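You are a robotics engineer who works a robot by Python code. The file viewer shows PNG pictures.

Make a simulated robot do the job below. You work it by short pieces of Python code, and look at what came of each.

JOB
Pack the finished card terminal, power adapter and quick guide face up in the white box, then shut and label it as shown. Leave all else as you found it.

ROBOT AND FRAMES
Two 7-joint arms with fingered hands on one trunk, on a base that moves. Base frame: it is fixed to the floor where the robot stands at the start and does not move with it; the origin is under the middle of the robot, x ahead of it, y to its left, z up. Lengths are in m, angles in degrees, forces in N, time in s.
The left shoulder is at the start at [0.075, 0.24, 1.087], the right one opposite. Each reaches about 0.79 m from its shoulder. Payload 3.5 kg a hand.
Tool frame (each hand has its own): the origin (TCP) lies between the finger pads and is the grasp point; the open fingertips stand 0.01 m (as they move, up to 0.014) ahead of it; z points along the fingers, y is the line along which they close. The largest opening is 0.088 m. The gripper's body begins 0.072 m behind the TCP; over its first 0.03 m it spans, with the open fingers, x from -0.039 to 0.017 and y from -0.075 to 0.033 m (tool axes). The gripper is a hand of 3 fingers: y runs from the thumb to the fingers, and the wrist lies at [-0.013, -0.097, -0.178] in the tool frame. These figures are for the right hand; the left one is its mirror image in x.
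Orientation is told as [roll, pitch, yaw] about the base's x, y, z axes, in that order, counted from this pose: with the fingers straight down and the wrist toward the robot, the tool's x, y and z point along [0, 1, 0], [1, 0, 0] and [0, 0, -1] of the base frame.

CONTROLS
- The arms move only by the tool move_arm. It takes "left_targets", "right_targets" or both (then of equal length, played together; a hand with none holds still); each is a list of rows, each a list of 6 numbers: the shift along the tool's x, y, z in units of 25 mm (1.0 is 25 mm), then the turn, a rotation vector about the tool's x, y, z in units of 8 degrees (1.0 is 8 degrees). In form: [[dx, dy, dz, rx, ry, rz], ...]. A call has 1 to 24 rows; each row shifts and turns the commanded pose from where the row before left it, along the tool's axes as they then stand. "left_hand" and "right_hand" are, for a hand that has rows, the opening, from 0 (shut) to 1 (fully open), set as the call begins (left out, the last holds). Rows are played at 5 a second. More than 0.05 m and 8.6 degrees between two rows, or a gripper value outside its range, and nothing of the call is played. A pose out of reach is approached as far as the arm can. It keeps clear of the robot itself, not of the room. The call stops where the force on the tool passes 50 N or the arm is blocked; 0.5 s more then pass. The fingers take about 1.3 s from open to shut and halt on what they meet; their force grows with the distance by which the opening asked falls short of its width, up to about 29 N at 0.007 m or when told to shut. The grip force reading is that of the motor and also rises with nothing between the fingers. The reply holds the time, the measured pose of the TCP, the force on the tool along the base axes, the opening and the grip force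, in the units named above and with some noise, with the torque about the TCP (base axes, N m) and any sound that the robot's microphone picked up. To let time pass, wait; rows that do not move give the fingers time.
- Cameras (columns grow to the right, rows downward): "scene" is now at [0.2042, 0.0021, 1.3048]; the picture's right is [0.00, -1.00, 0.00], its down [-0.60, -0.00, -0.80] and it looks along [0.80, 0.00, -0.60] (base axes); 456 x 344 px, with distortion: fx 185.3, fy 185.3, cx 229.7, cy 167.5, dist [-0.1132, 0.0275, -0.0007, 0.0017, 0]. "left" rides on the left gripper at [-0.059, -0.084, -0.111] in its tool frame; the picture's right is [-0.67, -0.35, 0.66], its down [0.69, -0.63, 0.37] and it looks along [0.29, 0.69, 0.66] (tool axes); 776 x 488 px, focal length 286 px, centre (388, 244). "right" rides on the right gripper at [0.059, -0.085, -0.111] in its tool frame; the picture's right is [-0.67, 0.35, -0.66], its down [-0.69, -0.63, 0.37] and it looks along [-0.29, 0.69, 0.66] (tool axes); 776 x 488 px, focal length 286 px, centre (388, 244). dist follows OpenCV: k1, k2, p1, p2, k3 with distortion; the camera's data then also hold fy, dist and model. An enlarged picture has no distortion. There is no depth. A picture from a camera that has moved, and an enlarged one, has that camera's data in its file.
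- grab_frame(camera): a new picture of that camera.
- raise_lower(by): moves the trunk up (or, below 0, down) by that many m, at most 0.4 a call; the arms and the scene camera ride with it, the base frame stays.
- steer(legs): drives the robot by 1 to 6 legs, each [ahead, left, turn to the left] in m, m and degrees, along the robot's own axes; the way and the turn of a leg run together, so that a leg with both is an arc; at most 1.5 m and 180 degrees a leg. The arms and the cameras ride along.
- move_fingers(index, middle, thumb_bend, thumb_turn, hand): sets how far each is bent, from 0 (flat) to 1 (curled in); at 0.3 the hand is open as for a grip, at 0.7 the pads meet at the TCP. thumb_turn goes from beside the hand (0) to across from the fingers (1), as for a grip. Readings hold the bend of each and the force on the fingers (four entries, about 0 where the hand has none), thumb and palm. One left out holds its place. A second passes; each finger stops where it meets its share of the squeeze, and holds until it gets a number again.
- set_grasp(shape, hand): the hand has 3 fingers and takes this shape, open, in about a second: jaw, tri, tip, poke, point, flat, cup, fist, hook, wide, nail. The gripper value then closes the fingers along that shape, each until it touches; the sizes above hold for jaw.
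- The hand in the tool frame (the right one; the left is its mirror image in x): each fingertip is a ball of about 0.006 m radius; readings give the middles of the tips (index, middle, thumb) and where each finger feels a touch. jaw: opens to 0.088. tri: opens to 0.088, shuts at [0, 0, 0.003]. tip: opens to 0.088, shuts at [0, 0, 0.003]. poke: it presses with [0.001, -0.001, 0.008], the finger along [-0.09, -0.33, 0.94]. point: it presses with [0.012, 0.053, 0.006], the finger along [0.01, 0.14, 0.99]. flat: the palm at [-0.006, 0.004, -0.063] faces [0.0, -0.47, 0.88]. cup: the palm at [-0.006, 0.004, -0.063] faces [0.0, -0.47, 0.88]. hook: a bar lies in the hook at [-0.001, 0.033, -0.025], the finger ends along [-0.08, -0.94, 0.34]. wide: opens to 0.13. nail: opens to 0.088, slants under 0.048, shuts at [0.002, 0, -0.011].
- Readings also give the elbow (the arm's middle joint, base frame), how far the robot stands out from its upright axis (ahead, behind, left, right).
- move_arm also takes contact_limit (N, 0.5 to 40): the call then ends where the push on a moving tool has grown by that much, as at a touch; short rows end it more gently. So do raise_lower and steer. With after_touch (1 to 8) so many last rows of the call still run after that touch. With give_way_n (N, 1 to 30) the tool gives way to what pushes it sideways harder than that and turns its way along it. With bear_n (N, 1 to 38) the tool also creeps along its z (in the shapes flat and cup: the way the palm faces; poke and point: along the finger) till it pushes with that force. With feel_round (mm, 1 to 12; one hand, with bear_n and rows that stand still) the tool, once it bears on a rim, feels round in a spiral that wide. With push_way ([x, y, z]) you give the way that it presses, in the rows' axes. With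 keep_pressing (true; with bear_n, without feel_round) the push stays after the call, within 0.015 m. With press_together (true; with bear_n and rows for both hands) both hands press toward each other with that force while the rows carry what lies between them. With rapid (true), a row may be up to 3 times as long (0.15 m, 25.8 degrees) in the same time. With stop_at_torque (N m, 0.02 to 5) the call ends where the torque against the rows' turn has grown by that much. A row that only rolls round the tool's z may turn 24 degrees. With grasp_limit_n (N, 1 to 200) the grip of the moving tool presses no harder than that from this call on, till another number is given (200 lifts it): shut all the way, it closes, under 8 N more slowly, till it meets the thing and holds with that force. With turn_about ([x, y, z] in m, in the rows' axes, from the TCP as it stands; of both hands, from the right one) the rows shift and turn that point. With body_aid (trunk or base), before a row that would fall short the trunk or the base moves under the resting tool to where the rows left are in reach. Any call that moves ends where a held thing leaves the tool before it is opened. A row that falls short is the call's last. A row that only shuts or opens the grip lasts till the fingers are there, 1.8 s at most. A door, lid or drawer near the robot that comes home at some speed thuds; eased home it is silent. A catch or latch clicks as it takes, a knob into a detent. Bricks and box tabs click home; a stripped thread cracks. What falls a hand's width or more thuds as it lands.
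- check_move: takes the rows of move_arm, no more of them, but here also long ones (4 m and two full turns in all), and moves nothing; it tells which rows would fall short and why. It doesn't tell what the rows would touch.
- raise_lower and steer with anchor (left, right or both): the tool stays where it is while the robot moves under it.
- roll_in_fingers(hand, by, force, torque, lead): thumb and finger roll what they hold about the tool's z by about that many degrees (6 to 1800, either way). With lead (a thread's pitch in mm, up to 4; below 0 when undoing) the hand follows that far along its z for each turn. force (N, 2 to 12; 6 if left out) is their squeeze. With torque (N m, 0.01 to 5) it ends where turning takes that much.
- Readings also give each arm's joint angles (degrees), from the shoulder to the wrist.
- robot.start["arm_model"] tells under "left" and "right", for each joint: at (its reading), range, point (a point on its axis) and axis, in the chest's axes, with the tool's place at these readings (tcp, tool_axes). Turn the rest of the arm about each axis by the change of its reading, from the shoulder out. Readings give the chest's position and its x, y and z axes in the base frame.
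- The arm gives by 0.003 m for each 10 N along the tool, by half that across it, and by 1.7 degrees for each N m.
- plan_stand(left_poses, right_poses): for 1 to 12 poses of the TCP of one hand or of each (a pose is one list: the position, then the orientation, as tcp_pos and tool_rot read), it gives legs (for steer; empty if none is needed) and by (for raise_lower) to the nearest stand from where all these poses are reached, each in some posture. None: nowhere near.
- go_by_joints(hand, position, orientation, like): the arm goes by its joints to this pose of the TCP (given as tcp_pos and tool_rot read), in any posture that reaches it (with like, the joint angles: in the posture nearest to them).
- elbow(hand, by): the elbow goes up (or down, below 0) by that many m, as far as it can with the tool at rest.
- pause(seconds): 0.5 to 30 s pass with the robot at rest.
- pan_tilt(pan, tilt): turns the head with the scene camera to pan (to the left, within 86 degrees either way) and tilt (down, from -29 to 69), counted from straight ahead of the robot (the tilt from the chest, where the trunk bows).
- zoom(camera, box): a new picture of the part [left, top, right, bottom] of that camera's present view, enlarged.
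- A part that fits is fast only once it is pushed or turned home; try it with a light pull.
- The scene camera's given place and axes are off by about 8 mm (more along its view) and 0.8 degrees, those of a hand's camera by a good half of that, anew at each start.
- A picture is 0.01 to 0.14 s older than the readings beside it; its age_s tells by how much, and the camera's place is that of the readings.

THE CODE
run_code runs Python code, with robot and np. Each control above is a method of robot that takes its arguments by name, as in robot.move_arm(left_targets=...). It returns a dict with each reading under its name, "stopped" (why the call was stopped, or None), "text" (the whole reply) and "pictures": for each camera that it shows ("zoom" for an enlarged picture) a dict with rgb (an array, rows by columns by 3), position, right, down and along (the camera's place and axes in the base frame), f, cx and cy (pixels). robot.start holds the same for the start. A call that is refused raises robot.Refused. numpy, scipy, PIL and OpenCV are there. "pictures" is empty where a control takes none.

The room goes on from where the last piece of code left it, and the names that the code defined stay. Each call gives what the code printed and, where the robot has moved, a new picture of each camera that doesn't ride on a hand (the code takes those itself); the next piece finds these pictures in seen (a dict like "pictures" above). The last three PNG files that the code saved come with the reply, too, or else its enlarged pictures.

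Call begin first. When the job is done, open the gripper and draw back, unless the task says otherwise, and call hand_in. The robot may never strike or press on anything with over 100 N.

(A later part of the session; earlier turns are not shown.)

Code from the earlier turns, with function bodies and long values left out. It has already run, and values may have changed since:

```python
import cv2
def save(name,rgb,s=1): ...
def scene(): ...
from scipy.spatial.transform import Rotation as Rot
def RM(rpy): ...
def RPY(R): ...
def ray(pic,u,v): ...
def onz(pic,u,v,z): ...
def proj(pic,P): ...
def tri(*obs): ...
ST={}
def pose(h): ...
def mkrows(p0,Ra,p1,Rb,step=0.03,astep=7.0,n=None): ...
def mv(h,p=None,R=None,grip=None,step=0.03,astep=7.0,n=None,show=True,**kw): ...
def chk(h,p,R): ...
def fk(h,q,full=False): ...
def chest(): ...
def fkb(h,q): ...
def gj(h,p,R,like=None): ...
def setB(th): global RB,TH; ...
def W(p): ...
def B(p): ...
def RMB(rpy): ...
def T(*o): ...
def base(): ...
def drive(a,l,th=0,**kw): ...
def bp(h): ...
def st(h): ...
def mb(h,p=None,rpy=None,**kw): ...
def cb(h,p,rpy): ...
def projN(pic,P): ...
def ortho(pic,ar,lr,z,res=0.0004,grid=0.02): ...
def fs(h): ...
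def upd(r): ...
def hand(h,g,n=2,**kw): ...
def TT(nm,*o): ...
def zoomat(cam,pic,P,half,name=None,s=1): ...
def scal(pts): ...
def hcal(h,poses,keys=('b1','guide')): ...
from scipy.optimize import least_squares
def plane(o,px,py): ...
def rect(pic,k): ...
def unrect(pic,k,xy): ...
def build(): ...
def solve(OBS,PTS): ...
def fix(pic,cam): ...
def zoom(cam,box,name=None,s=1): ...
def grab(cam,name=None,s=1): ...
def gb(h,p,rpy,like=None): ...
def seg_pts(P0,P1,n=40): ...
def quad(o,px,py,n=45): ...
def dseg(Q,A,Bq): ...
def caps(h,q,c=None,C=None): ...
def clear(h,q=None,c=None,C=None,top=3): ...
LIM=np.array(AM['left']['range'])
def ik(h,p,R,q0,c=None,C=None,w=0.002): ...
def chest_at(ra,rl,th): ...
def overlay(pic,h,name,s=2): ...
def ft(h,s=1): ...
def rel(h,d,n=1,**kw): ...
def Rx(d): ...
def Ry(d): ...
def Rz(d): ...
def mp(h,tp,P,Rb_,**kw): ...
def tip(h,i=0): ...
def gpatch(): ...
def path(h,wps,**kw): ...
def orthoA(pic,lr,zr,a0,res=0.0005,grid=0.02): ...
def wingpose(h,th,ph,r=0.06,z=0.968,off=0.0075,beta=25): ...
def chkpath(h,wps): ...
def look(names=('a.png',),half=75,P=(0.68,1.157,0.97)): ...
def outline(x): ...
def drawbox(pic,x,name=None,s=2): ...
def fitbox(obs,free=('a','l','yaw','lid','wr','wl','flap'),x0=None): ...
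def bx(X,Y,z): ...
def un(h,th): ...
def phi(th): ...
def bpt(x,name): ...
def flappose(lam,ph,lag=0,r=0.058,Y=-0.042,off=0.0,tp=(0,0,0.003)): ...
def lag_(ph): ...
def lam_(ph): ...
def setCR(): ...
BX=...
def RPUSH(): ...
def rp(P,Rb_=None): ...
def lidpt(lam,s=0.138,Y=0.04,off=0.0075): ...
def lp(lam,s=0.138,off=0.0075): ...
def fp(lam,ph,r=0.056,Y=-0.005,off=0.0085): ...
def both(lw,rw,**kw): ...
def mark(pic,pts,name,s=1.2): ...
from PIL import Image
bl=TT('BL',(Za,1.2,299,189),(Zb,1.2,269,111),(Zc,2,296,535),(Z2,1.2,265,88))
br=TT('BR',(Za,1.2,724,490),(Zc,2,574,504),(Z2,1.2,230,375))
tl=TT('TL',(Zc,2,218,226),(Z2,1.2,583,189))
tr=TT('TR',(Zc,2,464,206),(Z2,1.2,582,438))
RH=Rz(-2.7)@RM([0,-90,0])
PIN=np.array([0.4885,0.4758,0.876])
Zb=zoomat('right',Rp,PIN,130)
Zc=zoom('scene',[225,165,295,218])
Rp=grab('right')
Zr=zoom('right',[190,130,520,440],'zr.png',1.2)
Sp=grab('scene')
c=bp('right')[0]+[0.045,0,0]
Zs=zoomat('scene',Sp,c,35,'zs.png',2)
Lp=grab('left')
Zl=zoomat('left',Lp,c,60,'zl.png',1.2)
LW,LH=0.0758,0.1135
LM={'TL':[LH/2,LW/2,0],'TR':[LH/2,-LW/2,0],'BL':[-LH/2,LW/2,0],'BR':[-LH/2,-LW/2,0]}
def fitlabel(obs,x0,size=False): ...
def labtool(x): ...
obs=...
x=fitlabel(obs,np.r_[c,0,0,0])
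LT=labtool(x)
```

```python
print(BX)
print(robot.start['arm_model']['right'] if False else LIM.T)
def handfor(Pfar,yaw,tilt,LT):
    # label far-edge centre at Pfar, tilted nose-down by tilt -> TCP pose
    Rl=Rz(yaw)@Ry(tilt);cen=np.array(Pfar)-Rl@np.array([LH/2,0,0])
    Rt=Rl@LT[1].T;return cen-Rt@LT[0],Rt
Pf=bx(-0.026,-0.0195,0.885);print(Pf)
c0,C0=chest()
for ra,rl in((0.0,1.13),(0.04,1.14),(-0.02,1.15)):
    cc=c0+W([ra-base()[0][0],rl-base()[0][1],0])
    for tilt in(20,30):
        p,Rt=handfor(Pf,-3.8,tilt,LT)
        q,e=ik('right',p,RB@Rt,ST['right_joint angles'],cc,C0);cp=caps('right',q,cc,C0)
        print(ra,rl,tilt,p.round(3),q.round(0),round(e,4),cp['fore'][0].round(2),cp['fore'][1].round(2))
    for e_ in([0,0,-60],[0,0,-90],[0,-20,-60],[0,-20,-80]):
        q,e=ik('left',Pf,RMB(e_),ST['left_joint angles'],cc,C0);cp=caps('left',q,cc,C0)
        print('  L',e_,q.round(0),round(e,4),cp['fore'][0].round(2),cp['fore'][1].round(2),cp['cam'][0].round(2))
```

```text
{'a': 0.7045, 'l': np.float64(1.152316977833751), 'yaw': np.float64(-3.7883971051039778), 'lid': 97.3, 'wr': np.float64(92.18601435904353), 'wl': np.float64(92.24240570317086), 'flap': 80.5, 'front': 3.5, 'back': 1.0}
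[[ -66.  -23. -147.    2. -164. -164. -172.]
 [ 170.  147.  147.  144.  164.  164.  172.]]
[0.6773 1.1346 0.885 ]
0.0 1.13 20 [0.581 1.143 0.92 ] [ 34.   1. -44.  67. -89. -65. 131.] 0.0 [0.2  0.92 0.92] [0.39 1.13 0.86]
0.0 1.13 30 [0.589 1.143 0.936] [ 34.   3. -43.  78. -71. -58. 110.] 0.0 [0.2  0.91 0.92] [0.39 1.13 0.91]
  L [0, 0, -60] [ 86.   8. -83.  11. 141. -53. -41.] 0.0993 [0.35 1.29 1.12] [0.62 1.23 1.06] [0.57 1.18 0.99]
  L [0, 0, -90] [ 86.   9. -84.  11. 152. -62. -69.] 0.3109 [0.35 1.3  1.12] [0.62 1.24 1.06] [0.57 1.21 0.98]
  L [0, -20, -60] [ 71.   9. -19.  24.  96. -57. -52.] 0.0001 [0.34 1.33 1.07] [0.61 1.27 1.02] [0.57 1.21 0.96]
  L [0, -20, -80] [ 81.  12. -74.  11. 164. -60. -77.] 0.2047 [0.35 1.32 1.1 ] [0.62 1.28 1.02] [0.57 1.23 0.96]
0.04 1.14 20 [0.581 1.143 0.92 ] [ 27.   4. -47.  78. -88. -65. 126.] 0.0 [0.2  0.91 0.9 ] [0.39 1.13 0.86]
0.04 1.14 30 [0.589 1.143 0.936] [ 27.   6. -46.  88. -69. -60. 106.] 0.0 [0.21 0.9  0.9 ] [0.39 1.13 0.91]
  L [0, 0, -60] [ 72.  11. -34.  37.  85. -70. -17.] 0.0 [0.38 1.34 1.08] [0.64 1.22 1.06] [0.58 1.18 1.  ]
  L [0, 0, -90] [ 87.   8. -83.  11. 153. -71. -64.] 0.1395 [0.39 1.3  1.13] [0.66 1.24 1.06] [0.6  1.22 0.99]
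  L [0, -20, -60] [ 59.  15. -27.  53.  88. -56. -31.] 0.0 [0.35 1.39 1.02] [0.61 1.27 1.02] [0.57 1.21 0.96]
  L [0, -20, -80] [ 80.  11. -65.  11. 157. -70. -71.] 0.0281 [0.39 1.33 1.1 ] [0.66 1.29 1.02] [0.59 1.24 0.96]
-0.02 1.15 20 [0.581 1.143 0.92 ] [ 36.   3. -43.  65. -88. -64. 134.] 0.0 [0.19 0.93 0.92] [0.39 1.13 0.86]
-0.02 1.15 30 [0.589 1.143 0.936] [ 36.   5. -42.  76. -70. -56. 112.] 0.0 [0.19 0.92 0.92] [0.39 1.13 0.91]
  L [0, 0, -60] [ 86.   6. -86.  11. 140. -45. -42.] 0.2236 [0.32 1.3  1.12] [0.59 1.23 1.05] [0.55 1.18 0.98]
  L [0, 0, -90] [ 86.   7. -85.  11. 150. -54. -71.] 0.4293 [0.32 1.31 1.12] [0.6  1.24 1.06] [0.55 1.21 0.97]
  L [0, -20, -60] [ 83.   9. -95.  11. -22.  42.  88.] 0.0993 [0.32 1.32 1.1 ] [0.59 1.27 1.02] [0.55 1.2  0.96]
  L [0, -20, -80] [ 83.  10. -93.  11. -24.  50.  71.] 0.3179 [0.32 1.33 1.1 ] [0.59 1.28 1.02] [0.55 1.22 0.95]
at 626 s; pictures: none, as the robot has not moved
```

```python
mb('right',[0.44,0.50,0.975],RH,step=0.012)
drive(-0.01,1.13,0)
drive(0.05,1.13,0)
st('right');fs('right');st('left')
upd(robot.pan_tilt(pan=0,tilt=45))
Sp=grab('scene','s.png',2)
Zs=zoomat('scene',Sp,bx(-0.083,0,0.883),65,'zs.png',2)
o=ortho(Zs,(0.50,0.74),(0.99,1.31),0.883,0.0004);Image.fromarray(o).save('o.png')
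```

```text
right B [0.4388 0.5004 0.9745] rpy [-144.9  -89.8  142.2] F [-0.3  0.5 -0.1] gap 0.0002 gf 15.1 j [  8  29 -42 109 -92 -70 136] stop None
base (array([-0.0074,  1.1257]), -0.3999999999999986) None
base (array([0.0508, 1.1319]), 0.1999999999999993) None
right B [0.5108 0.971  0.9746] rpy [ 170.7  -89.9 -173.5] F [0.2 0.5 0.2] gap 0.0002 gf 15.3 j [  8  29 -42 109 -92 -70 136] stop None
 touch [[0.0035, -0.0003, 0.0019], [-0.0116, -0.0012, 0.0037], [-0.0008, -0.0008, 0.002]] ff [9.1, 4.6, 0.1, 0.1, 13.7, 0.1] tips [[0.0033, 0.003, 0.0027], [-0.0103, 0.003, 0.0024], [-0.0006, -0.0042, 0.0019]] bend [0.71, 0.71, 0.71, 1.0] tq [0.01, -0.02, -0.01]
left B [0.4937 1.3961 1.04  ] rpy [  0.3   0.  -29.9] F [-0.6 -0.2  0.6] gap 0.082 gf 0.2 j [ 35  75 -13 125 102 -88  46] stop None
at 633 s; pictures: scene, s.png, zs.png, o.png
```

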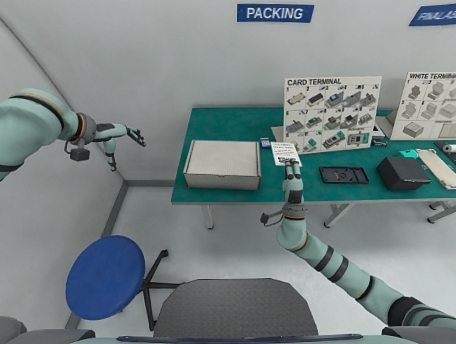

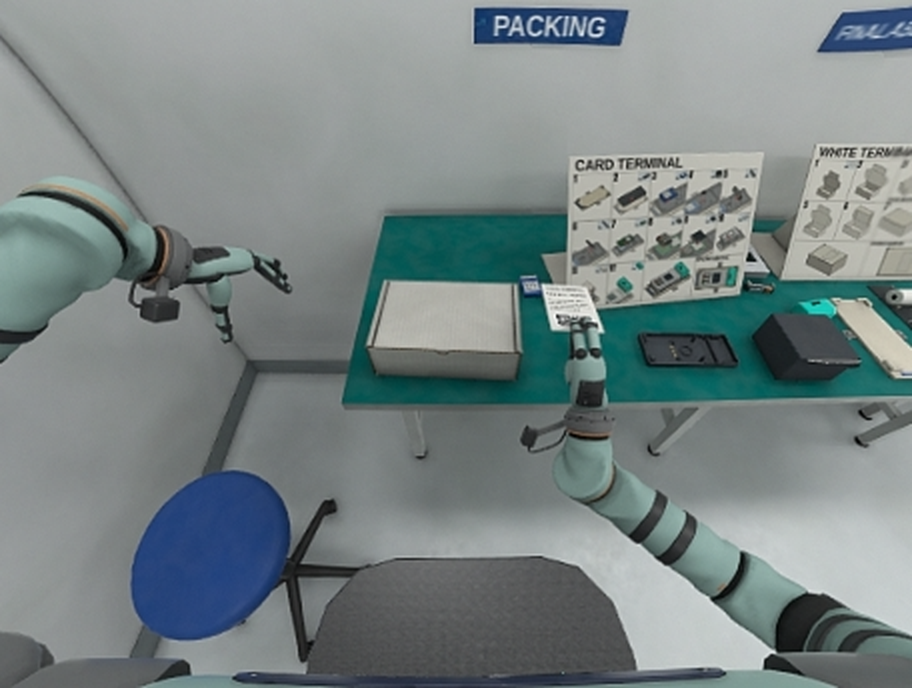

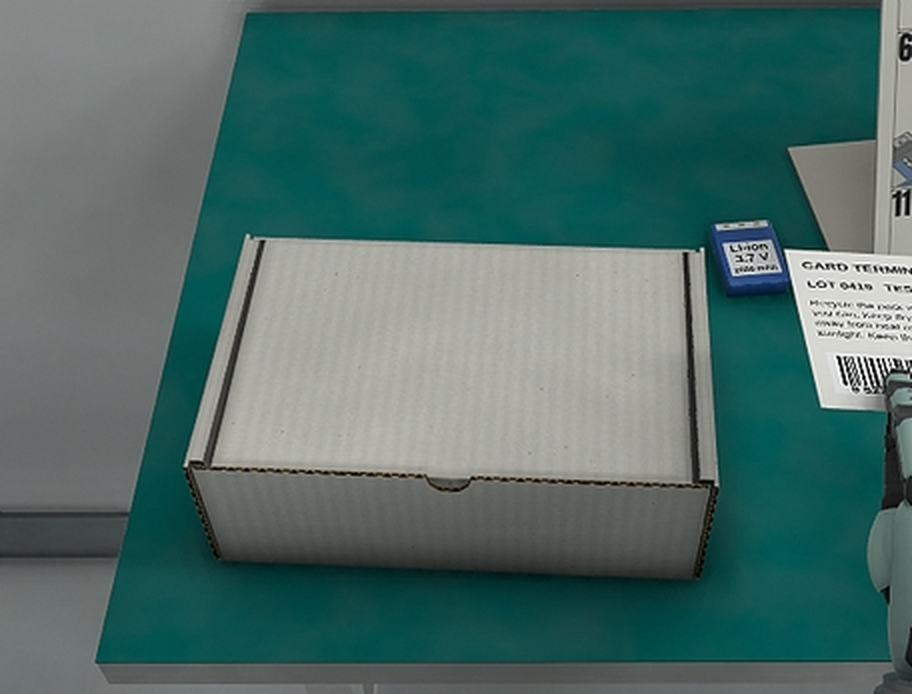

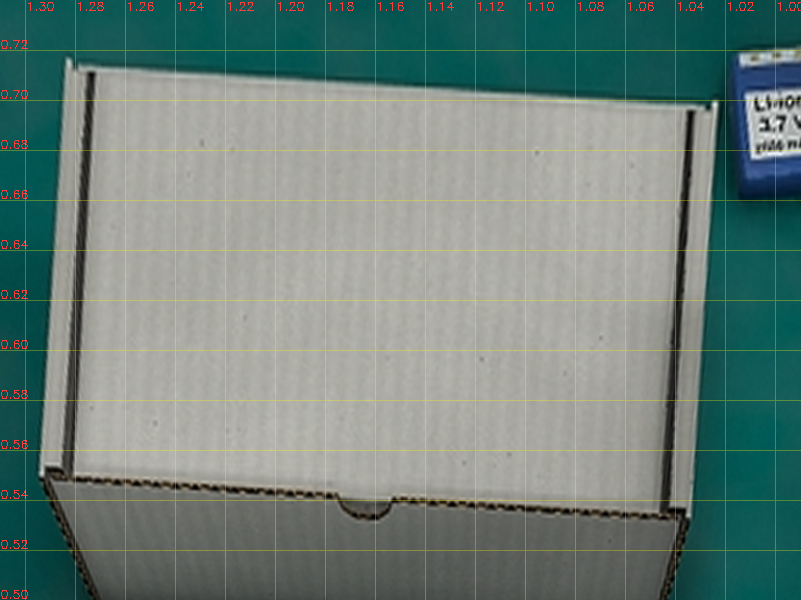

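```python
BX['l']=1.153
Pf=bx(-0.026,-0.0195,0.885)
p,Rt=handfor(Pf+[0,0,0.08],-3.8,21,LT);print(p,RPY(Rt))
chkpath('right',[(p,Rt,14)])
mb('right',p,Rt,n=14)
upd(robot.set_grasp(shape='poke',hand='left'));fs('left')
upd(robot.raise_lower(by=-0.04));st('right');st('left');print(chest()[0])
for e_ in([0,0,-60],[0,0,-75],[0,-15,-75]):
    q,e=ik('left',Pf+[-0.005,0,0.008],RMB(e_),ST['left_joint angles']);cp=caps('left',q)
    print('  L',e_,q.round(0),round(e,4),cp['fore'][0].round(2),cp['fore'][1].round(2),cp['cam'][0].round(2))
chkpath('left',[(Pf+[-0.02,0.10,0.08],[0,0,-70],12),(Pf+[-0.005,0,0.01],[0,0,-70],6)])
```

```text
[0.582  1.1439 1.0013] [-14.4425 -77.0702  14.5284]
every row is in reach
right B [0.5821 1.143  1.0017] rpy [-15.3 -77.2  15.5] F [-0.6 -0.2 -0.2] gap 0.0002 gf 15.6 j [ 25   4 -44  97 -77 -58 102] stop None
 touch None ff [0.1, 0.1, 0.0, 0.0, 0.0, 0.1] tips [[-0.0008, 0.006, 0.0037], [0.0084, -0.0031, -0.0348], [-0.0081, 0.002, -0.0333]] bend [0.67, 0.9, 1.0, 0.94] tq [0.02, 0.01, -0.03]
right B [0.5808 1.1426 0.9617] rpy [-14.  -77.2  13.7] F [0.6 0.  0.2] gap 0.0002 gf 14.6 j [ 21  -1 -39  99 -86 -49  98] stop None
left B [0.4907 1.3975 1.    ] rpy [  0.3  -0.1 -29.9] F [0.2 0.9 0. ] gap 0.0 gf 0.0 j [ 45  92 -27 129 102 -69  43] stop None
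[-0.2561  1.1039  1.1376]
  L [0, 0, -60] [ 75.  25. -48.  62.  93. -73.   2.] 0.0 [0.41 1.4  1.05] [0.63 1.23 1.07] [0.58 1.18 1.  ]
  L [0, 0, -75] [ 76.  21. -42.  51. 103. -81. -19.] 0.0 [0.41 1.38 1.05] [0.66 1.23 1.07] [0.59 1.2  1.  ]
  L [0, -15, -75] [ 68.  23. -35.  58. 107. -72. -30.] 0.0 [0.4  1.41 1.02] [0.65 1.27 1.04] [0.59 1.23 0.98]
every row is in reach
at 640 s; pictures: scene
```

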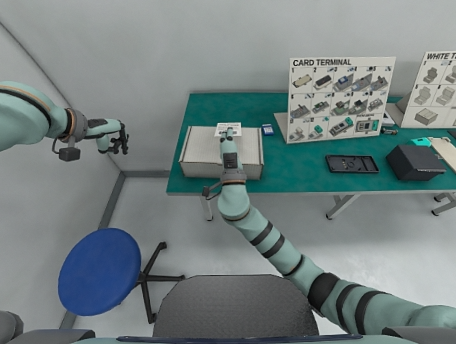

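```python
RLp=RM([0,-10,-75])
mb('left',[0.65,1.27,0.96],RLp,n=12)
def labpose():
    p,Rt=pose('right');p=B(p);Rt=RB.T@Rt
    Rl=Rt@LT[1];return np.r_[p+Rt@LT[0],Rot.from_matrix(Rl).as_euler('xyz',degrees=True)]
def lcorn(x):
    Rm=Rot.from_euler('xyz',x[3:6],degrees=True).as_matrix();return [x[:3]+Rm@np.array(LM[k]) for k in('TL','TR','BR','BL')]
TGT=[bx(-0.0827+sx*LH/2,-0.0195+sy*LW/2,0.883) for sx,sy in((1,1),(1,-1),(-1,-1),(-1,1))]
def mark2(pic,name,s,x=None):
    im=cv2.resize(pic['rgb'],None,fx=s,fy=s,interpolation=cv2.INTER_CUBIC).copy()
    if x is not None:
        for P in lcorn(x):
            u,v=proj(pic,W(P));cv2.circle(im,(int(u*s),int(v*s)),4,(255,0,0),1)
    pts=[tuple(int(t*s) for t in proj(pic,W(P))) for P in TGT]
    for i in range(4): cv2.line(im,pts[i],pts[(i+1)%4],(0,120,255),1)
    Image.fromarray(im).save(name)
def views(hs=45,hl=130,hr=170):
    global Zs,Zl,Zr
    x=labpose();cc=bx(-0.09,-0.0195,0.90)
    Zs=zoomat('scene',grab('scene'),cc,hs);mark2(Zs,'zs.png',2,x)
    Zl=zoomat('left',grab('left'),cc,hl)
    if Zl is not None: mark2(Zl,'zl.png',1.2,x)
    Zr=zoomat('right',grab('right'),cc,hr)
    if Zr is not None: mark2(Zr,'zr.png',1.2,x)
    print('pred',x.round(4))
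views()
```

```text
left B [0.6512 1.2689 0.9594] rpy [  0.   -9.8 -75.2] F [-0.6  0.3 -0.7] gap 0.0 gf 0.0 j [ 67  45 -35  74 122 -85 -21] stop None
pred [ 0.6242  1.1373  0.9451  0.1007 21.1044 -4.1635]
at 644 s; pictures: scene, zs.png, zl.png, zr.png
```

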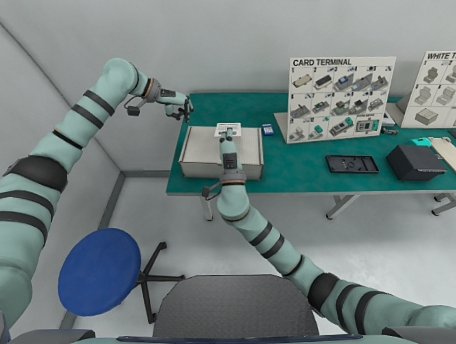

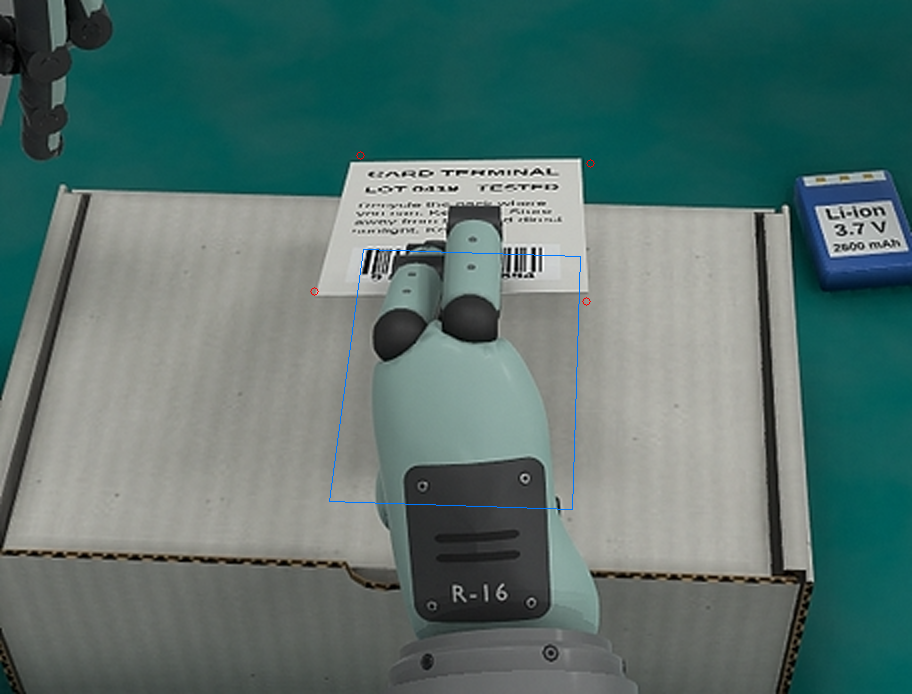

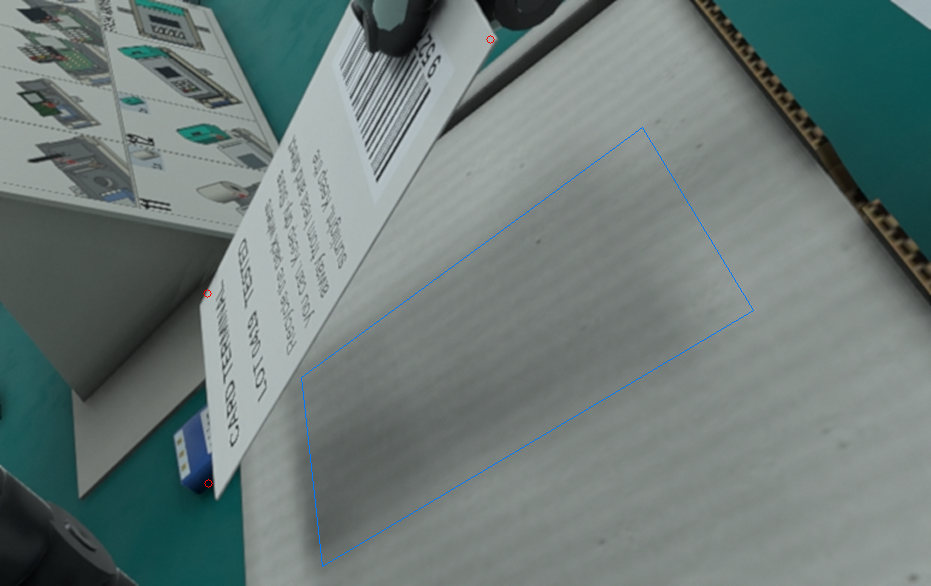

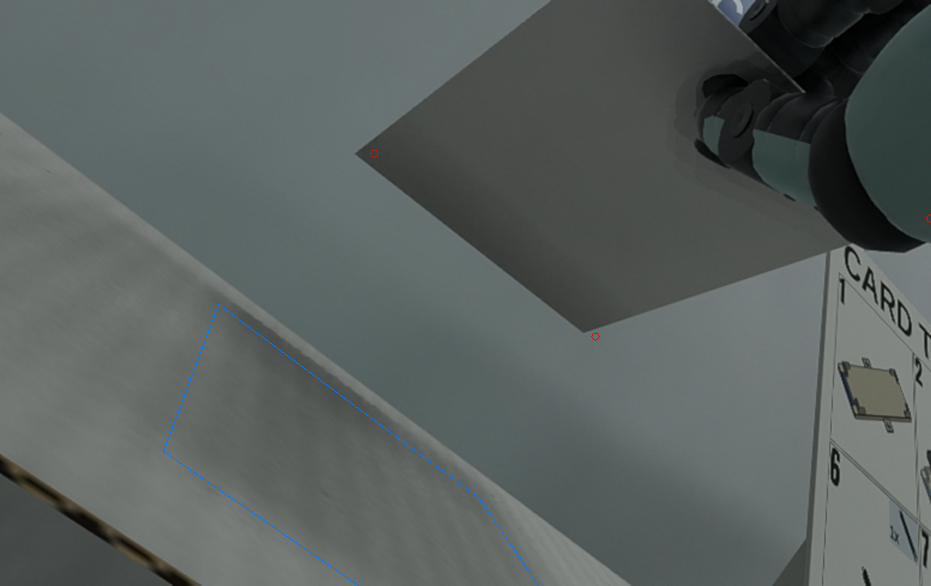

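```python
obs=[(Zs,2,'TL',351,161),(Zs,2,'TR',581,158),(Zs,2,'BL',316,295),(Zs,2,'BR',588,292),(Zl,1.2,'TL',216,499),(Zl,1.2,'TR',200,304),(Zl,1.2,'BL',497,38),(Zr,1.2,'TL',355,154),(Zr,1.2,'TR',584,332)]
x=fitlabel(obs,labpose());LT=labtool(x);print(LT[0].round(4));print(LT[1].round(3))
Pf=bx(-0.026,-0.0195,0.884)
p,Rt=handfor(Pf+[0,0,0.008],-3.8,24,LT);print(p,RPY(Rt))
mb('right',p,Rt,n=8,contact_limit=2)
mb('left',[0.62,1.27,0.94],RM([0,-25,-80]),n=6)
views(hl=170,hr=200)
```

```text
label [ 0.6255  1.1386  0.9444 -1.5622 21.711  -2.2485] res mm [ 0.3  0.4 -0.1  0.2  0.1  0.1  0.  -0.1  0.4 -0.6  0.5  0.6 -0.3  0.8  0.8 -0.3 -0.2 -0.8]
[-0.0032 -0.0069  0.0463]
[[-0.017  0.999 -0.038]
 [-0.159  0.035  0.987]
 [ 0.987  0.023  0.159]]
[0.5827 1.144  0.9335] [ -6.1256 -75.0486   3.8955]
right B [0.5832 1.1432 0.9344] rpy [ -7.5 -75.2   5.5] F [-0.2 -0.9  0.1] gap 0.0002 gf 14.5 j [ 22  -2 -41  95 -86 -55 103] stop None
left B [0.6203 1.2697 0.9401] rpy [  0. -25. -80.] F [-0.5  0.9 -0.4] gap 0.0 gf 0.1 j [ 53  44 -25  79 130 -80 -35] stop None
pred [ 0.6261  1.1384  0.9165  0.0983 23.9601 -3.341 ]
at 647 s; pictures: scene, zs.png, zl.png, zr.png
```

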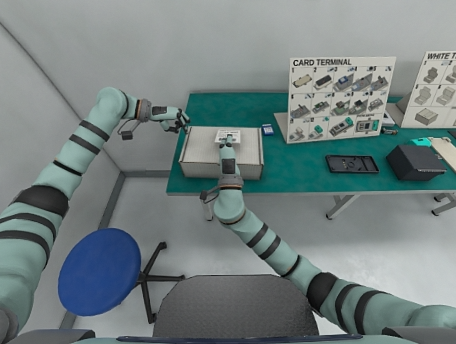

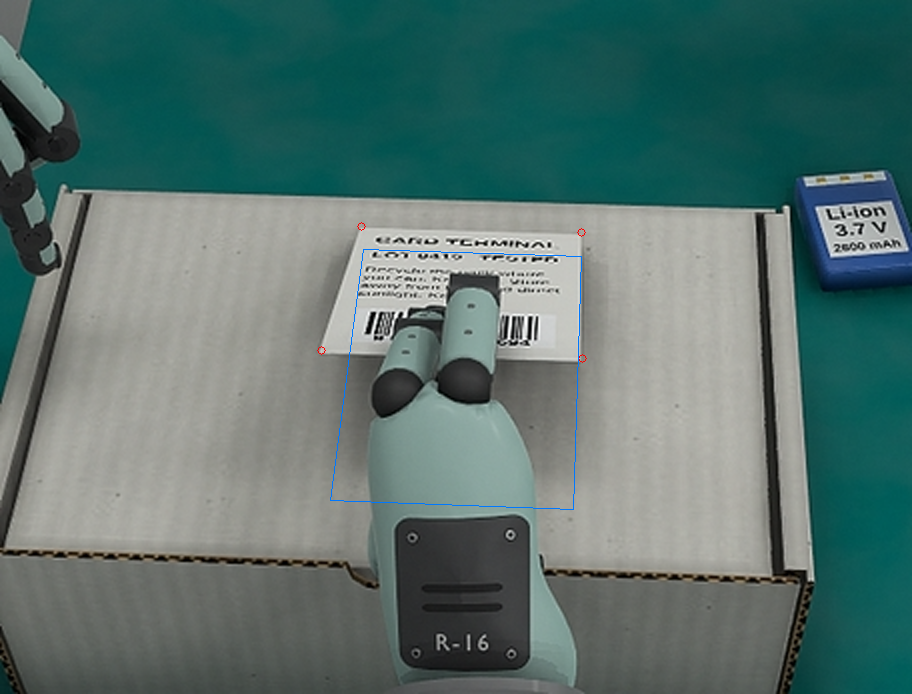

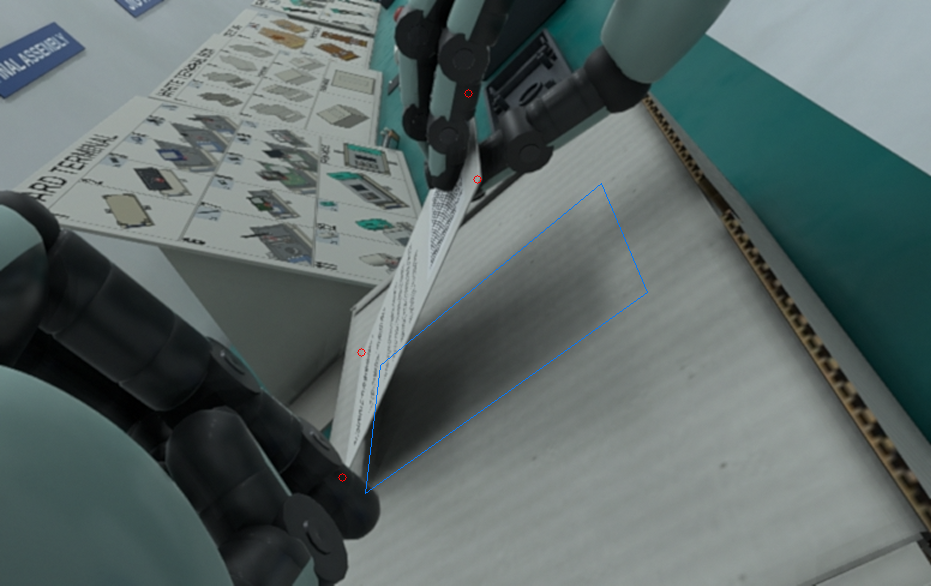

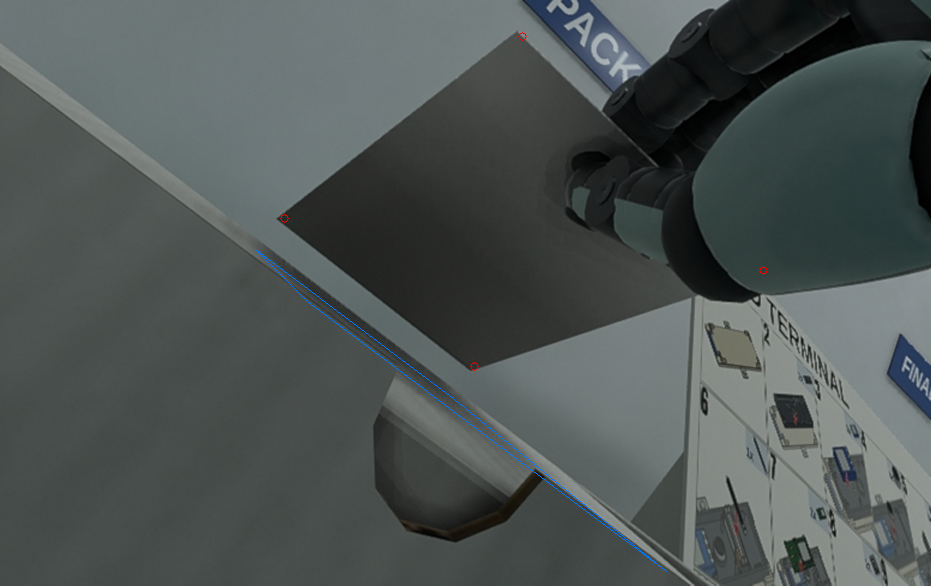

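```python
Lp=grab('left');Zk=zoomat('left',Lp,bp('right')[0]+[-0.04,0,-0.015],110,'zk.png',1.2)
Rp=grab('right');Zq=zoomat('right',Rp,bp('right')[0]+[-0.03,0,-0.015],190,'zq.png',1.2)
p,Rt=pose('right');p=B(p);Rt=RB.T@Rt
def marktool(pic,name,s):
    im=cv2.resize(pic['rgb'],None,fx=s,fy=s,interpolation=cv2.INTER_CUBIC).copy()
    for zz in np.arange(-0.1,0.011,0.01):
        for yy in np.arange(-0.07,0.011,0.01):
            u,v=proj(pic,W(p+Rt@np.array([0.003,yy,zz])));cv2.circle(im,(int(u*s),int(v*s)),2,(255,255,0) if (abs(zz+0.05)<1e-6 or abs(yy+0.03)<1e-6) else ((0,255,0) if abs(zz)<1e-6 or abs(yy)<1e-6 else (255,0,0)),-1)
    Image.fromarray(im).save(name)
marktool(Zk,'zk.png',1.2)
```

```text
at 647 s; pictures: zq.png, zk.png
```

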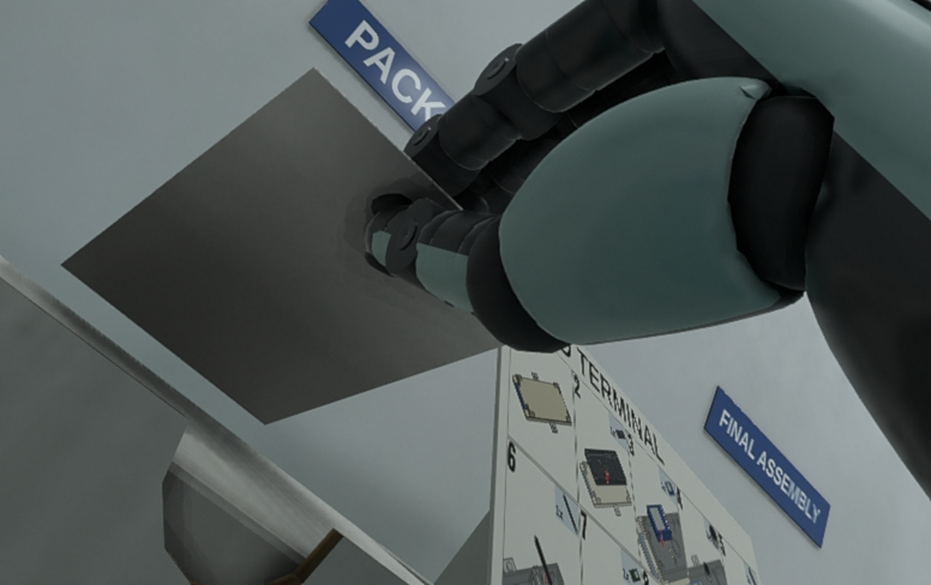

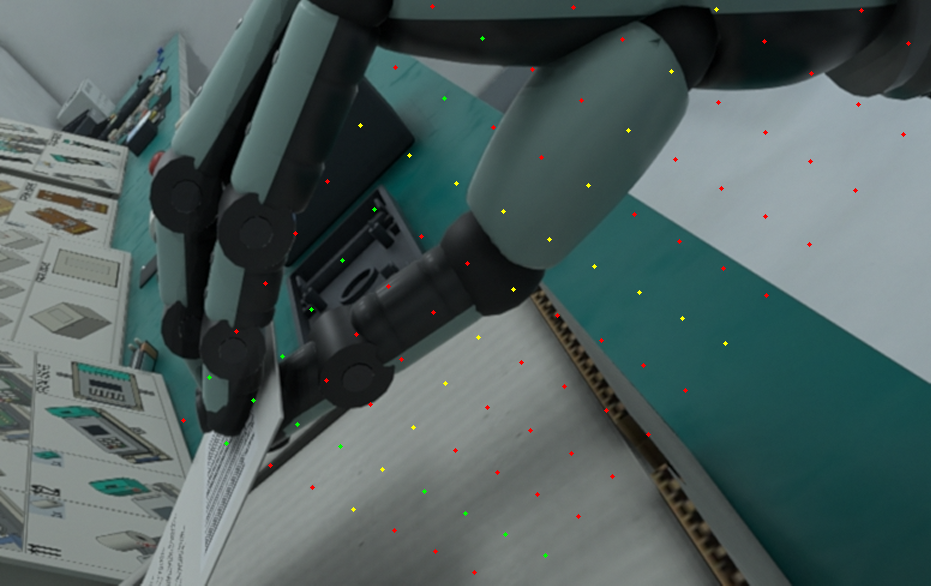

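```python
Pf=bx(-0.0265,-0.0195,0.8835)
p1,R1=handfor(Pf,-3.8,24,LT)
Rl=Rz(-3.8)@Ry(24);pin=p1+R1@np.array([0,0,0.003]);vloc=Rl.T@(pin-Pf);print(vloc)
def pivot(th,dphi):
    Rt=Rz(-3.8)@Ry(dphi)@Rz(3.8)@R1
    return Pf+Rz(-3.8)@Ry(th)@vloc-Rt@np.array([0,0,0.003]),Rt
path('right',[(p1,R1,3)],contact_limit=2)
p2,R2=pivot(17,2);print(p2,RPY(R2))
path('right',[(p2,R2,5)],contact_limit=2)
ft('right',0.5);fs('right')
views(hl=170,hr=200)
```

```text
[-0.1006  0.0025 -0.0002]
right B [0.5813 1.1437 0.9234] rpy [ -5.9 -75.2   3.3] F [-0.2 -0.   1.2] gap 0.0002 gf 15.2 j [ 21  -2 -41  93 -87 -57 106] stop None
[0.578  1.1443 0.9136] [ -5.2063 -73.0646   3.0115]
right B [0.5791 1.1466 0.9143] rpy [ -6.1 -73.2   4.1] F [-1.1  0.2  0. ] gap 0.0002 gf 14.4 j [ 22   0 -43  93 -82 -59 105] stop None
F [-0.01  0.32  0.5 ] T [ 0.007 -0.012  0.   ] r [ 0.018  0.01  -0.006] [0.5791 1.1465 0.9142]
 touch [[0.0037, 0.0002, 0.0031], [-0.0088, -0.0001, 0.003], [-0.0013, -0.0018, 0.0022]] ff [9.1, 4.7, 0.0, 0.0, 13.5, 0.1] tips [[0.0033, 0.003, 0.0027], [-0.0086, 0.003, 0.0025], [-0.0006, -0.0042, 0.0019]] bend [0.71, 0.71, 0.71, 1.0] tq [0.01, -0.01, 0.0]
pred [ 0.6213  1.1413  0.8944 -0.2987 25.8288 -3.793 ]
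at 650 s; pictures: scene, zs.png, zl.png, zr.png
```

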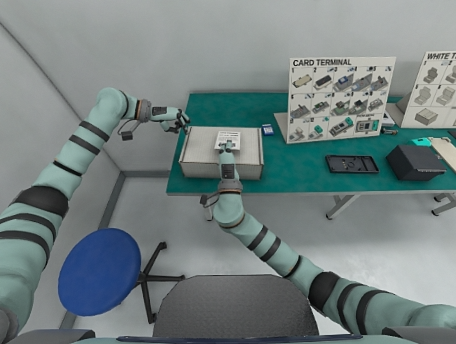

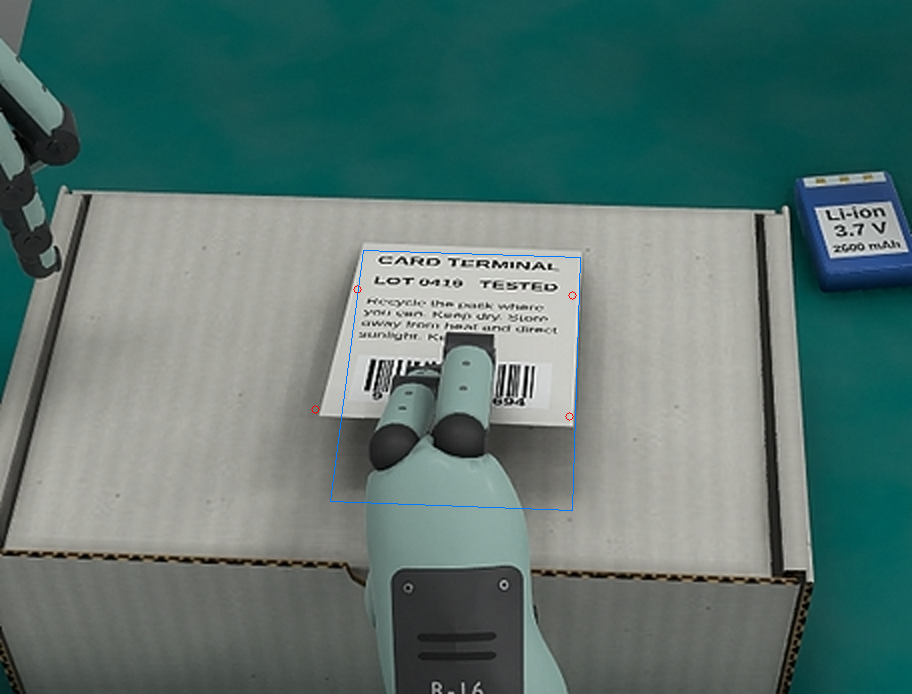

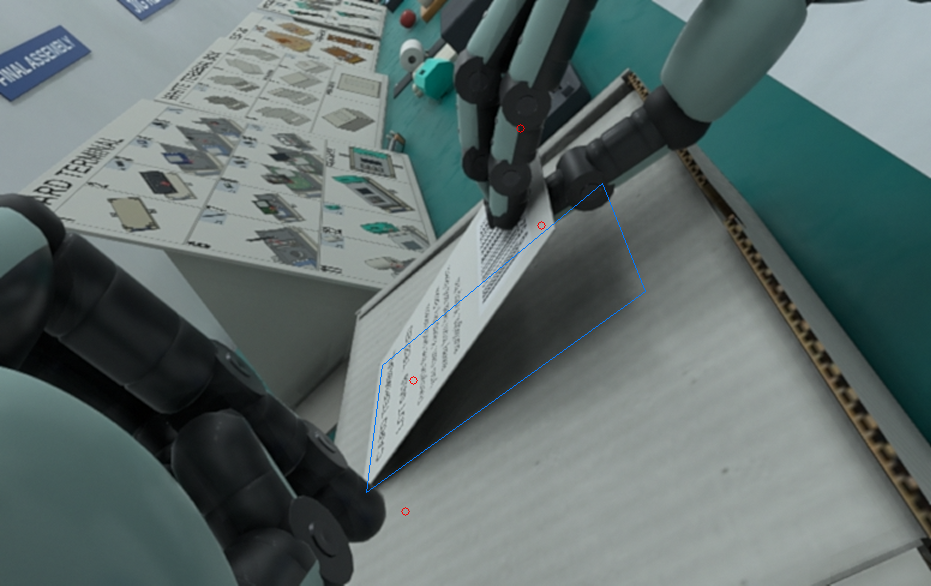

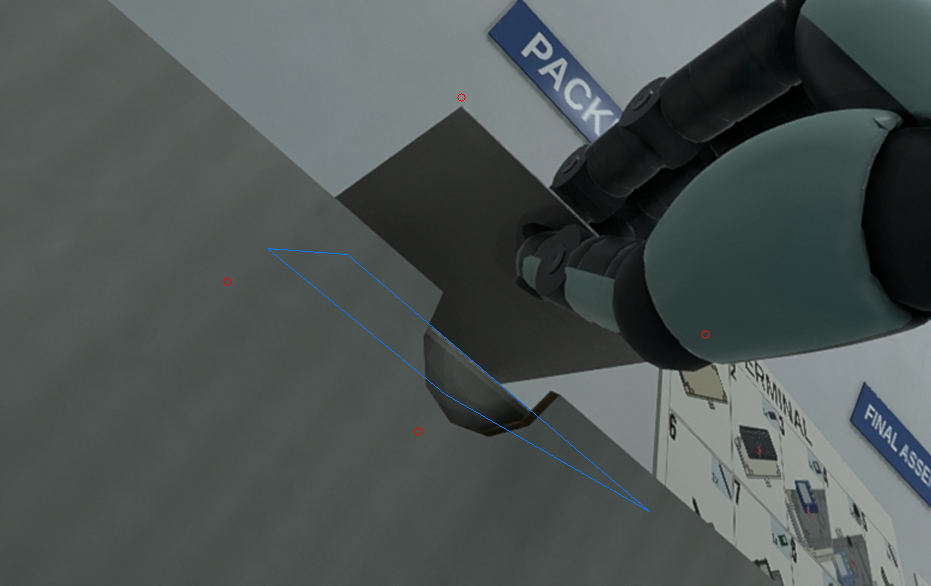

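```python
obs=[(Zs,2,'TL',363,243),(Zs,2,'TR',582,250),(Zs,2,'BL',319,416),(Zs,2,'BR',574,427),(Zl,1.2,'TL',370,485),(Zl,1.2,'BL',555,225),(Zr,1.2,'BL',462,106)]
x=fitlabel(obs,labpose());LT=labtool(x)
cs=lcorn(x);far=(cs[0]+cs[1])/2
def tobox(P): return np.r_[(Rz(BX['yaw']).T@(np.array(P)-[BX['a'],BX['l'],0]))[:2],P[2]]
print([tobox(c_).round(4) for c_ in cs],tobox(far).round(4))
RLp=RM([0,-5,-70])
PT=np.array([-0.0008,0.006,0.0037])
tipP=far+Rz(-3.8)@np.array([-0.008,0,0.035])
chkpath('left',[(tipP+[0,0.06,0.03],RLp,6),(tipP-RLp@PT,RLp,6)])
path('left',[(tipP+[0,0.06,0.03],RLp,6),(tipP-RLp@PT,RLp,6)],contact_limit=3)
fs('left');print(tip('left',0))
views(hl=200,hr=200)
```

```text
label [ 0.6218  1.1393  0.9021 -1.5829 16.1868 -4.7551] res mm [ 0.5  1.5  0.2  0.4 -0.   1.1 -0.5 -0.4 -2.3  0.7 -0.4 -0.5  0.2  0.1]
[array([-0.0267,  0.0179,  0.8853]), array([-0.0274, -0.0579,  0.8873]), array([-0.1364, -0.0561,  0.919 ]), array([-0.1357,  0.0197,  0.917 ])] [-0.0271 -0.02    0.8863]
every row is in reach
left B [0.6658 1.1404 0.9248] rpy [  0.1  -5.3 -70. ] F [-0.2  0.6 -0.6] gap 0.0 gf 0.0 j [ 74  29 -45  65 104 -75 -10] stop None
 touch None ff [0.1, 0.1, 0.0, 0.0, 0.0, 0.0] tips [[-0.0017, 0.0002, 0.003], [0.0065, -0.0029, -0.0388], [-0.005, -0.0024, -0.0344]] bend [0.71, 0.93, 1.0, 1.0] tq [0.01, 0.0, 0.01]
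[0.6644 1.1393 0.9218]
pred [ 0.6211  1.1376  0.9032 -1.5532 16.1912 -4.7511]
at 657 s; pictures: scene, zs.png, zl.png, zr.png
```

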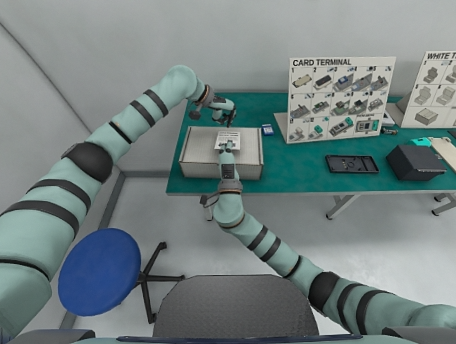

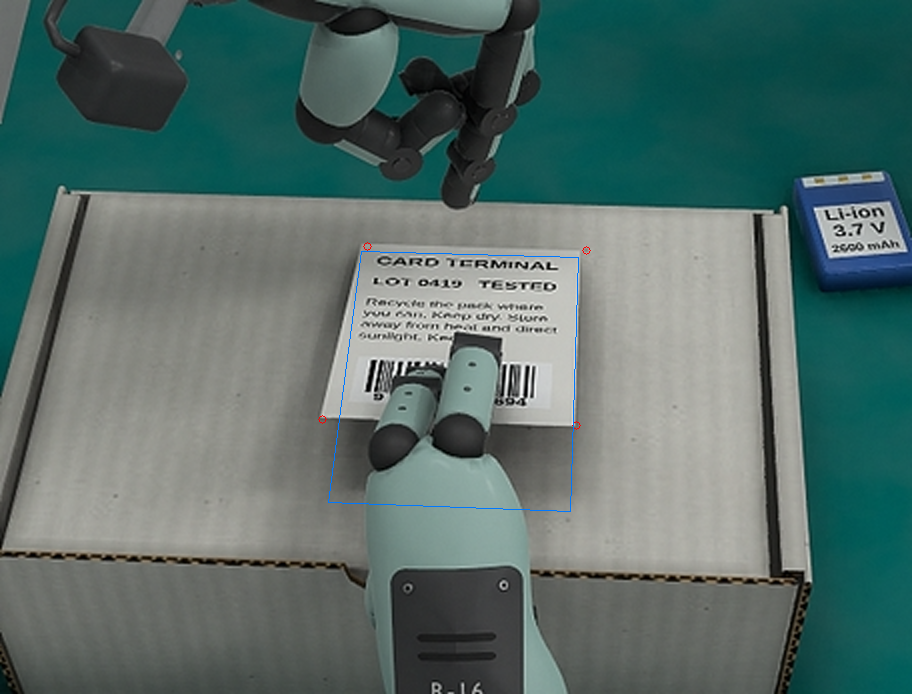

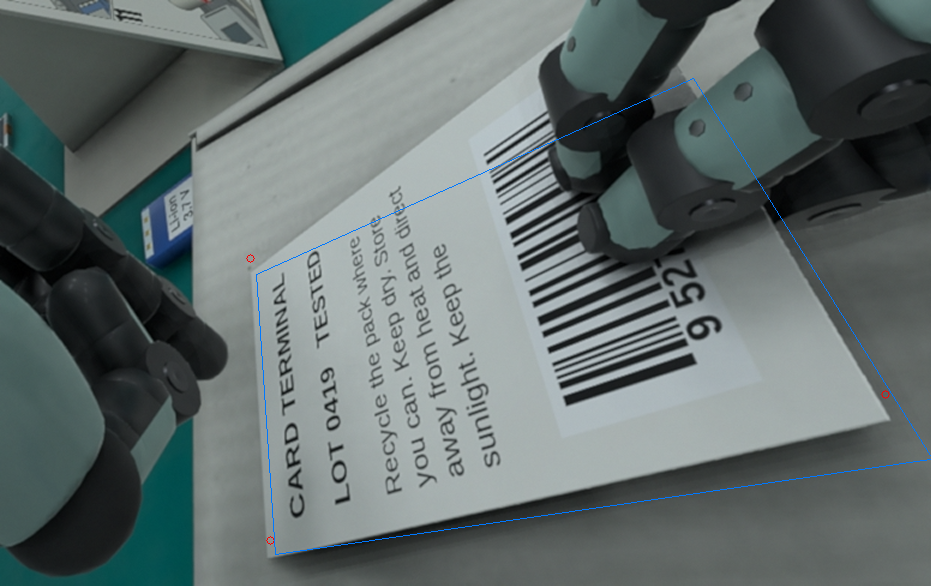

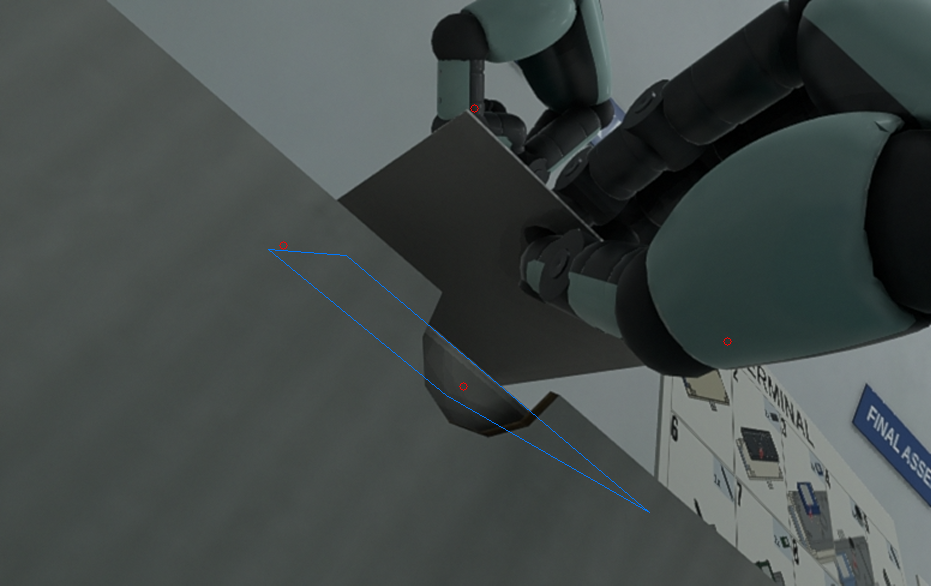

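```python
PT=np.array([-0.0012,0.001,0.003])
P=bx(-0.032,-0.0195,0.902)
mp('left',PT,P,RLp,n=3,contact_limit=2);print(tobox(tip('left',0)))
r=mp('left',PT,P-[0,0,0.016],RLp,n=6,contact_limit=1.5);print(tobox(tip('left',0)))
r=upd(robot.move_arm(left_targets=[[0]*6]*6,bear_n=2.5,push_way=[float(v) for v in pose('left')[1].T@np.array([0,0,-1.])],keep_pressing=True));st('left');fs('left')
ft('left',0.5);ft('right',0.5);print(tobox(tip('left',0)))
views(hl=200,hr=200)
```

```text
left B [0.6736 1.1371 0.9047] rpy [  0.   -4.9 -70.1] F [-0.2  0.2 -0.8] gap 0.0 gf 0.1 j [ 74  26 -45  61 103 -74 -13] stop None
[-0.0312 -0.019   0.9017]
left B [0.6727 1.1373 0.8962] rpy [  0.1  -4.9 -70. ] F [0.6 0.1 0.1] gap 0.0 gf 0.1 j [ 73  26 -45  61 102 -73 -14] stop stopped in row 5 (left hand): the force on the tool changed by as much as was asked; the commanded pose now lies on the row's line, as far along as the tool got
[-0.0336 -0.0174  0.894 ]
left B [0.6716 1.1388 0.8955] rpy [  0.2  -4.9 -70. ] F [1.1 0.3 2.4] gap 0.0 gf 0.2 j [ 73  26 -45  61 102 -73 -14] stop None
 touch [[-0.004, 0.0029, 0.0081], None, None] ff [2.6, 0.1, 0.1, 0.0, 0.0, 0.0] tips [[-0.0025, -0.0017, 0.0021], [0.0065, -0.0029, -0.0388], [-0.005, -0.0024, -0.0344]] bend [0.71, 0.93, 1.0, 1.0] tq [0.04, 0.0, 0.0]
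F [-0.06  0.85  3.4 ] T [ 0.013 -0.025  0.04 ] r [ 0.01   0.004 -0.001] [0.6722 1.138  0.8967]
F [0.06 0.19 1.4 ] T [ 0.008 -0.044 -0.01 ] r [ 0.03   0.006 -0.002] [0.5782 1.1448 0.9154]
[-0.0298 -0.022   0.8944]
pred [ 0.6209  1.1376  0.9033 -1.5532 16.1912 -4.7511]
at 662 s; pictures: scene, zs.png, zl.png, zr.png
```

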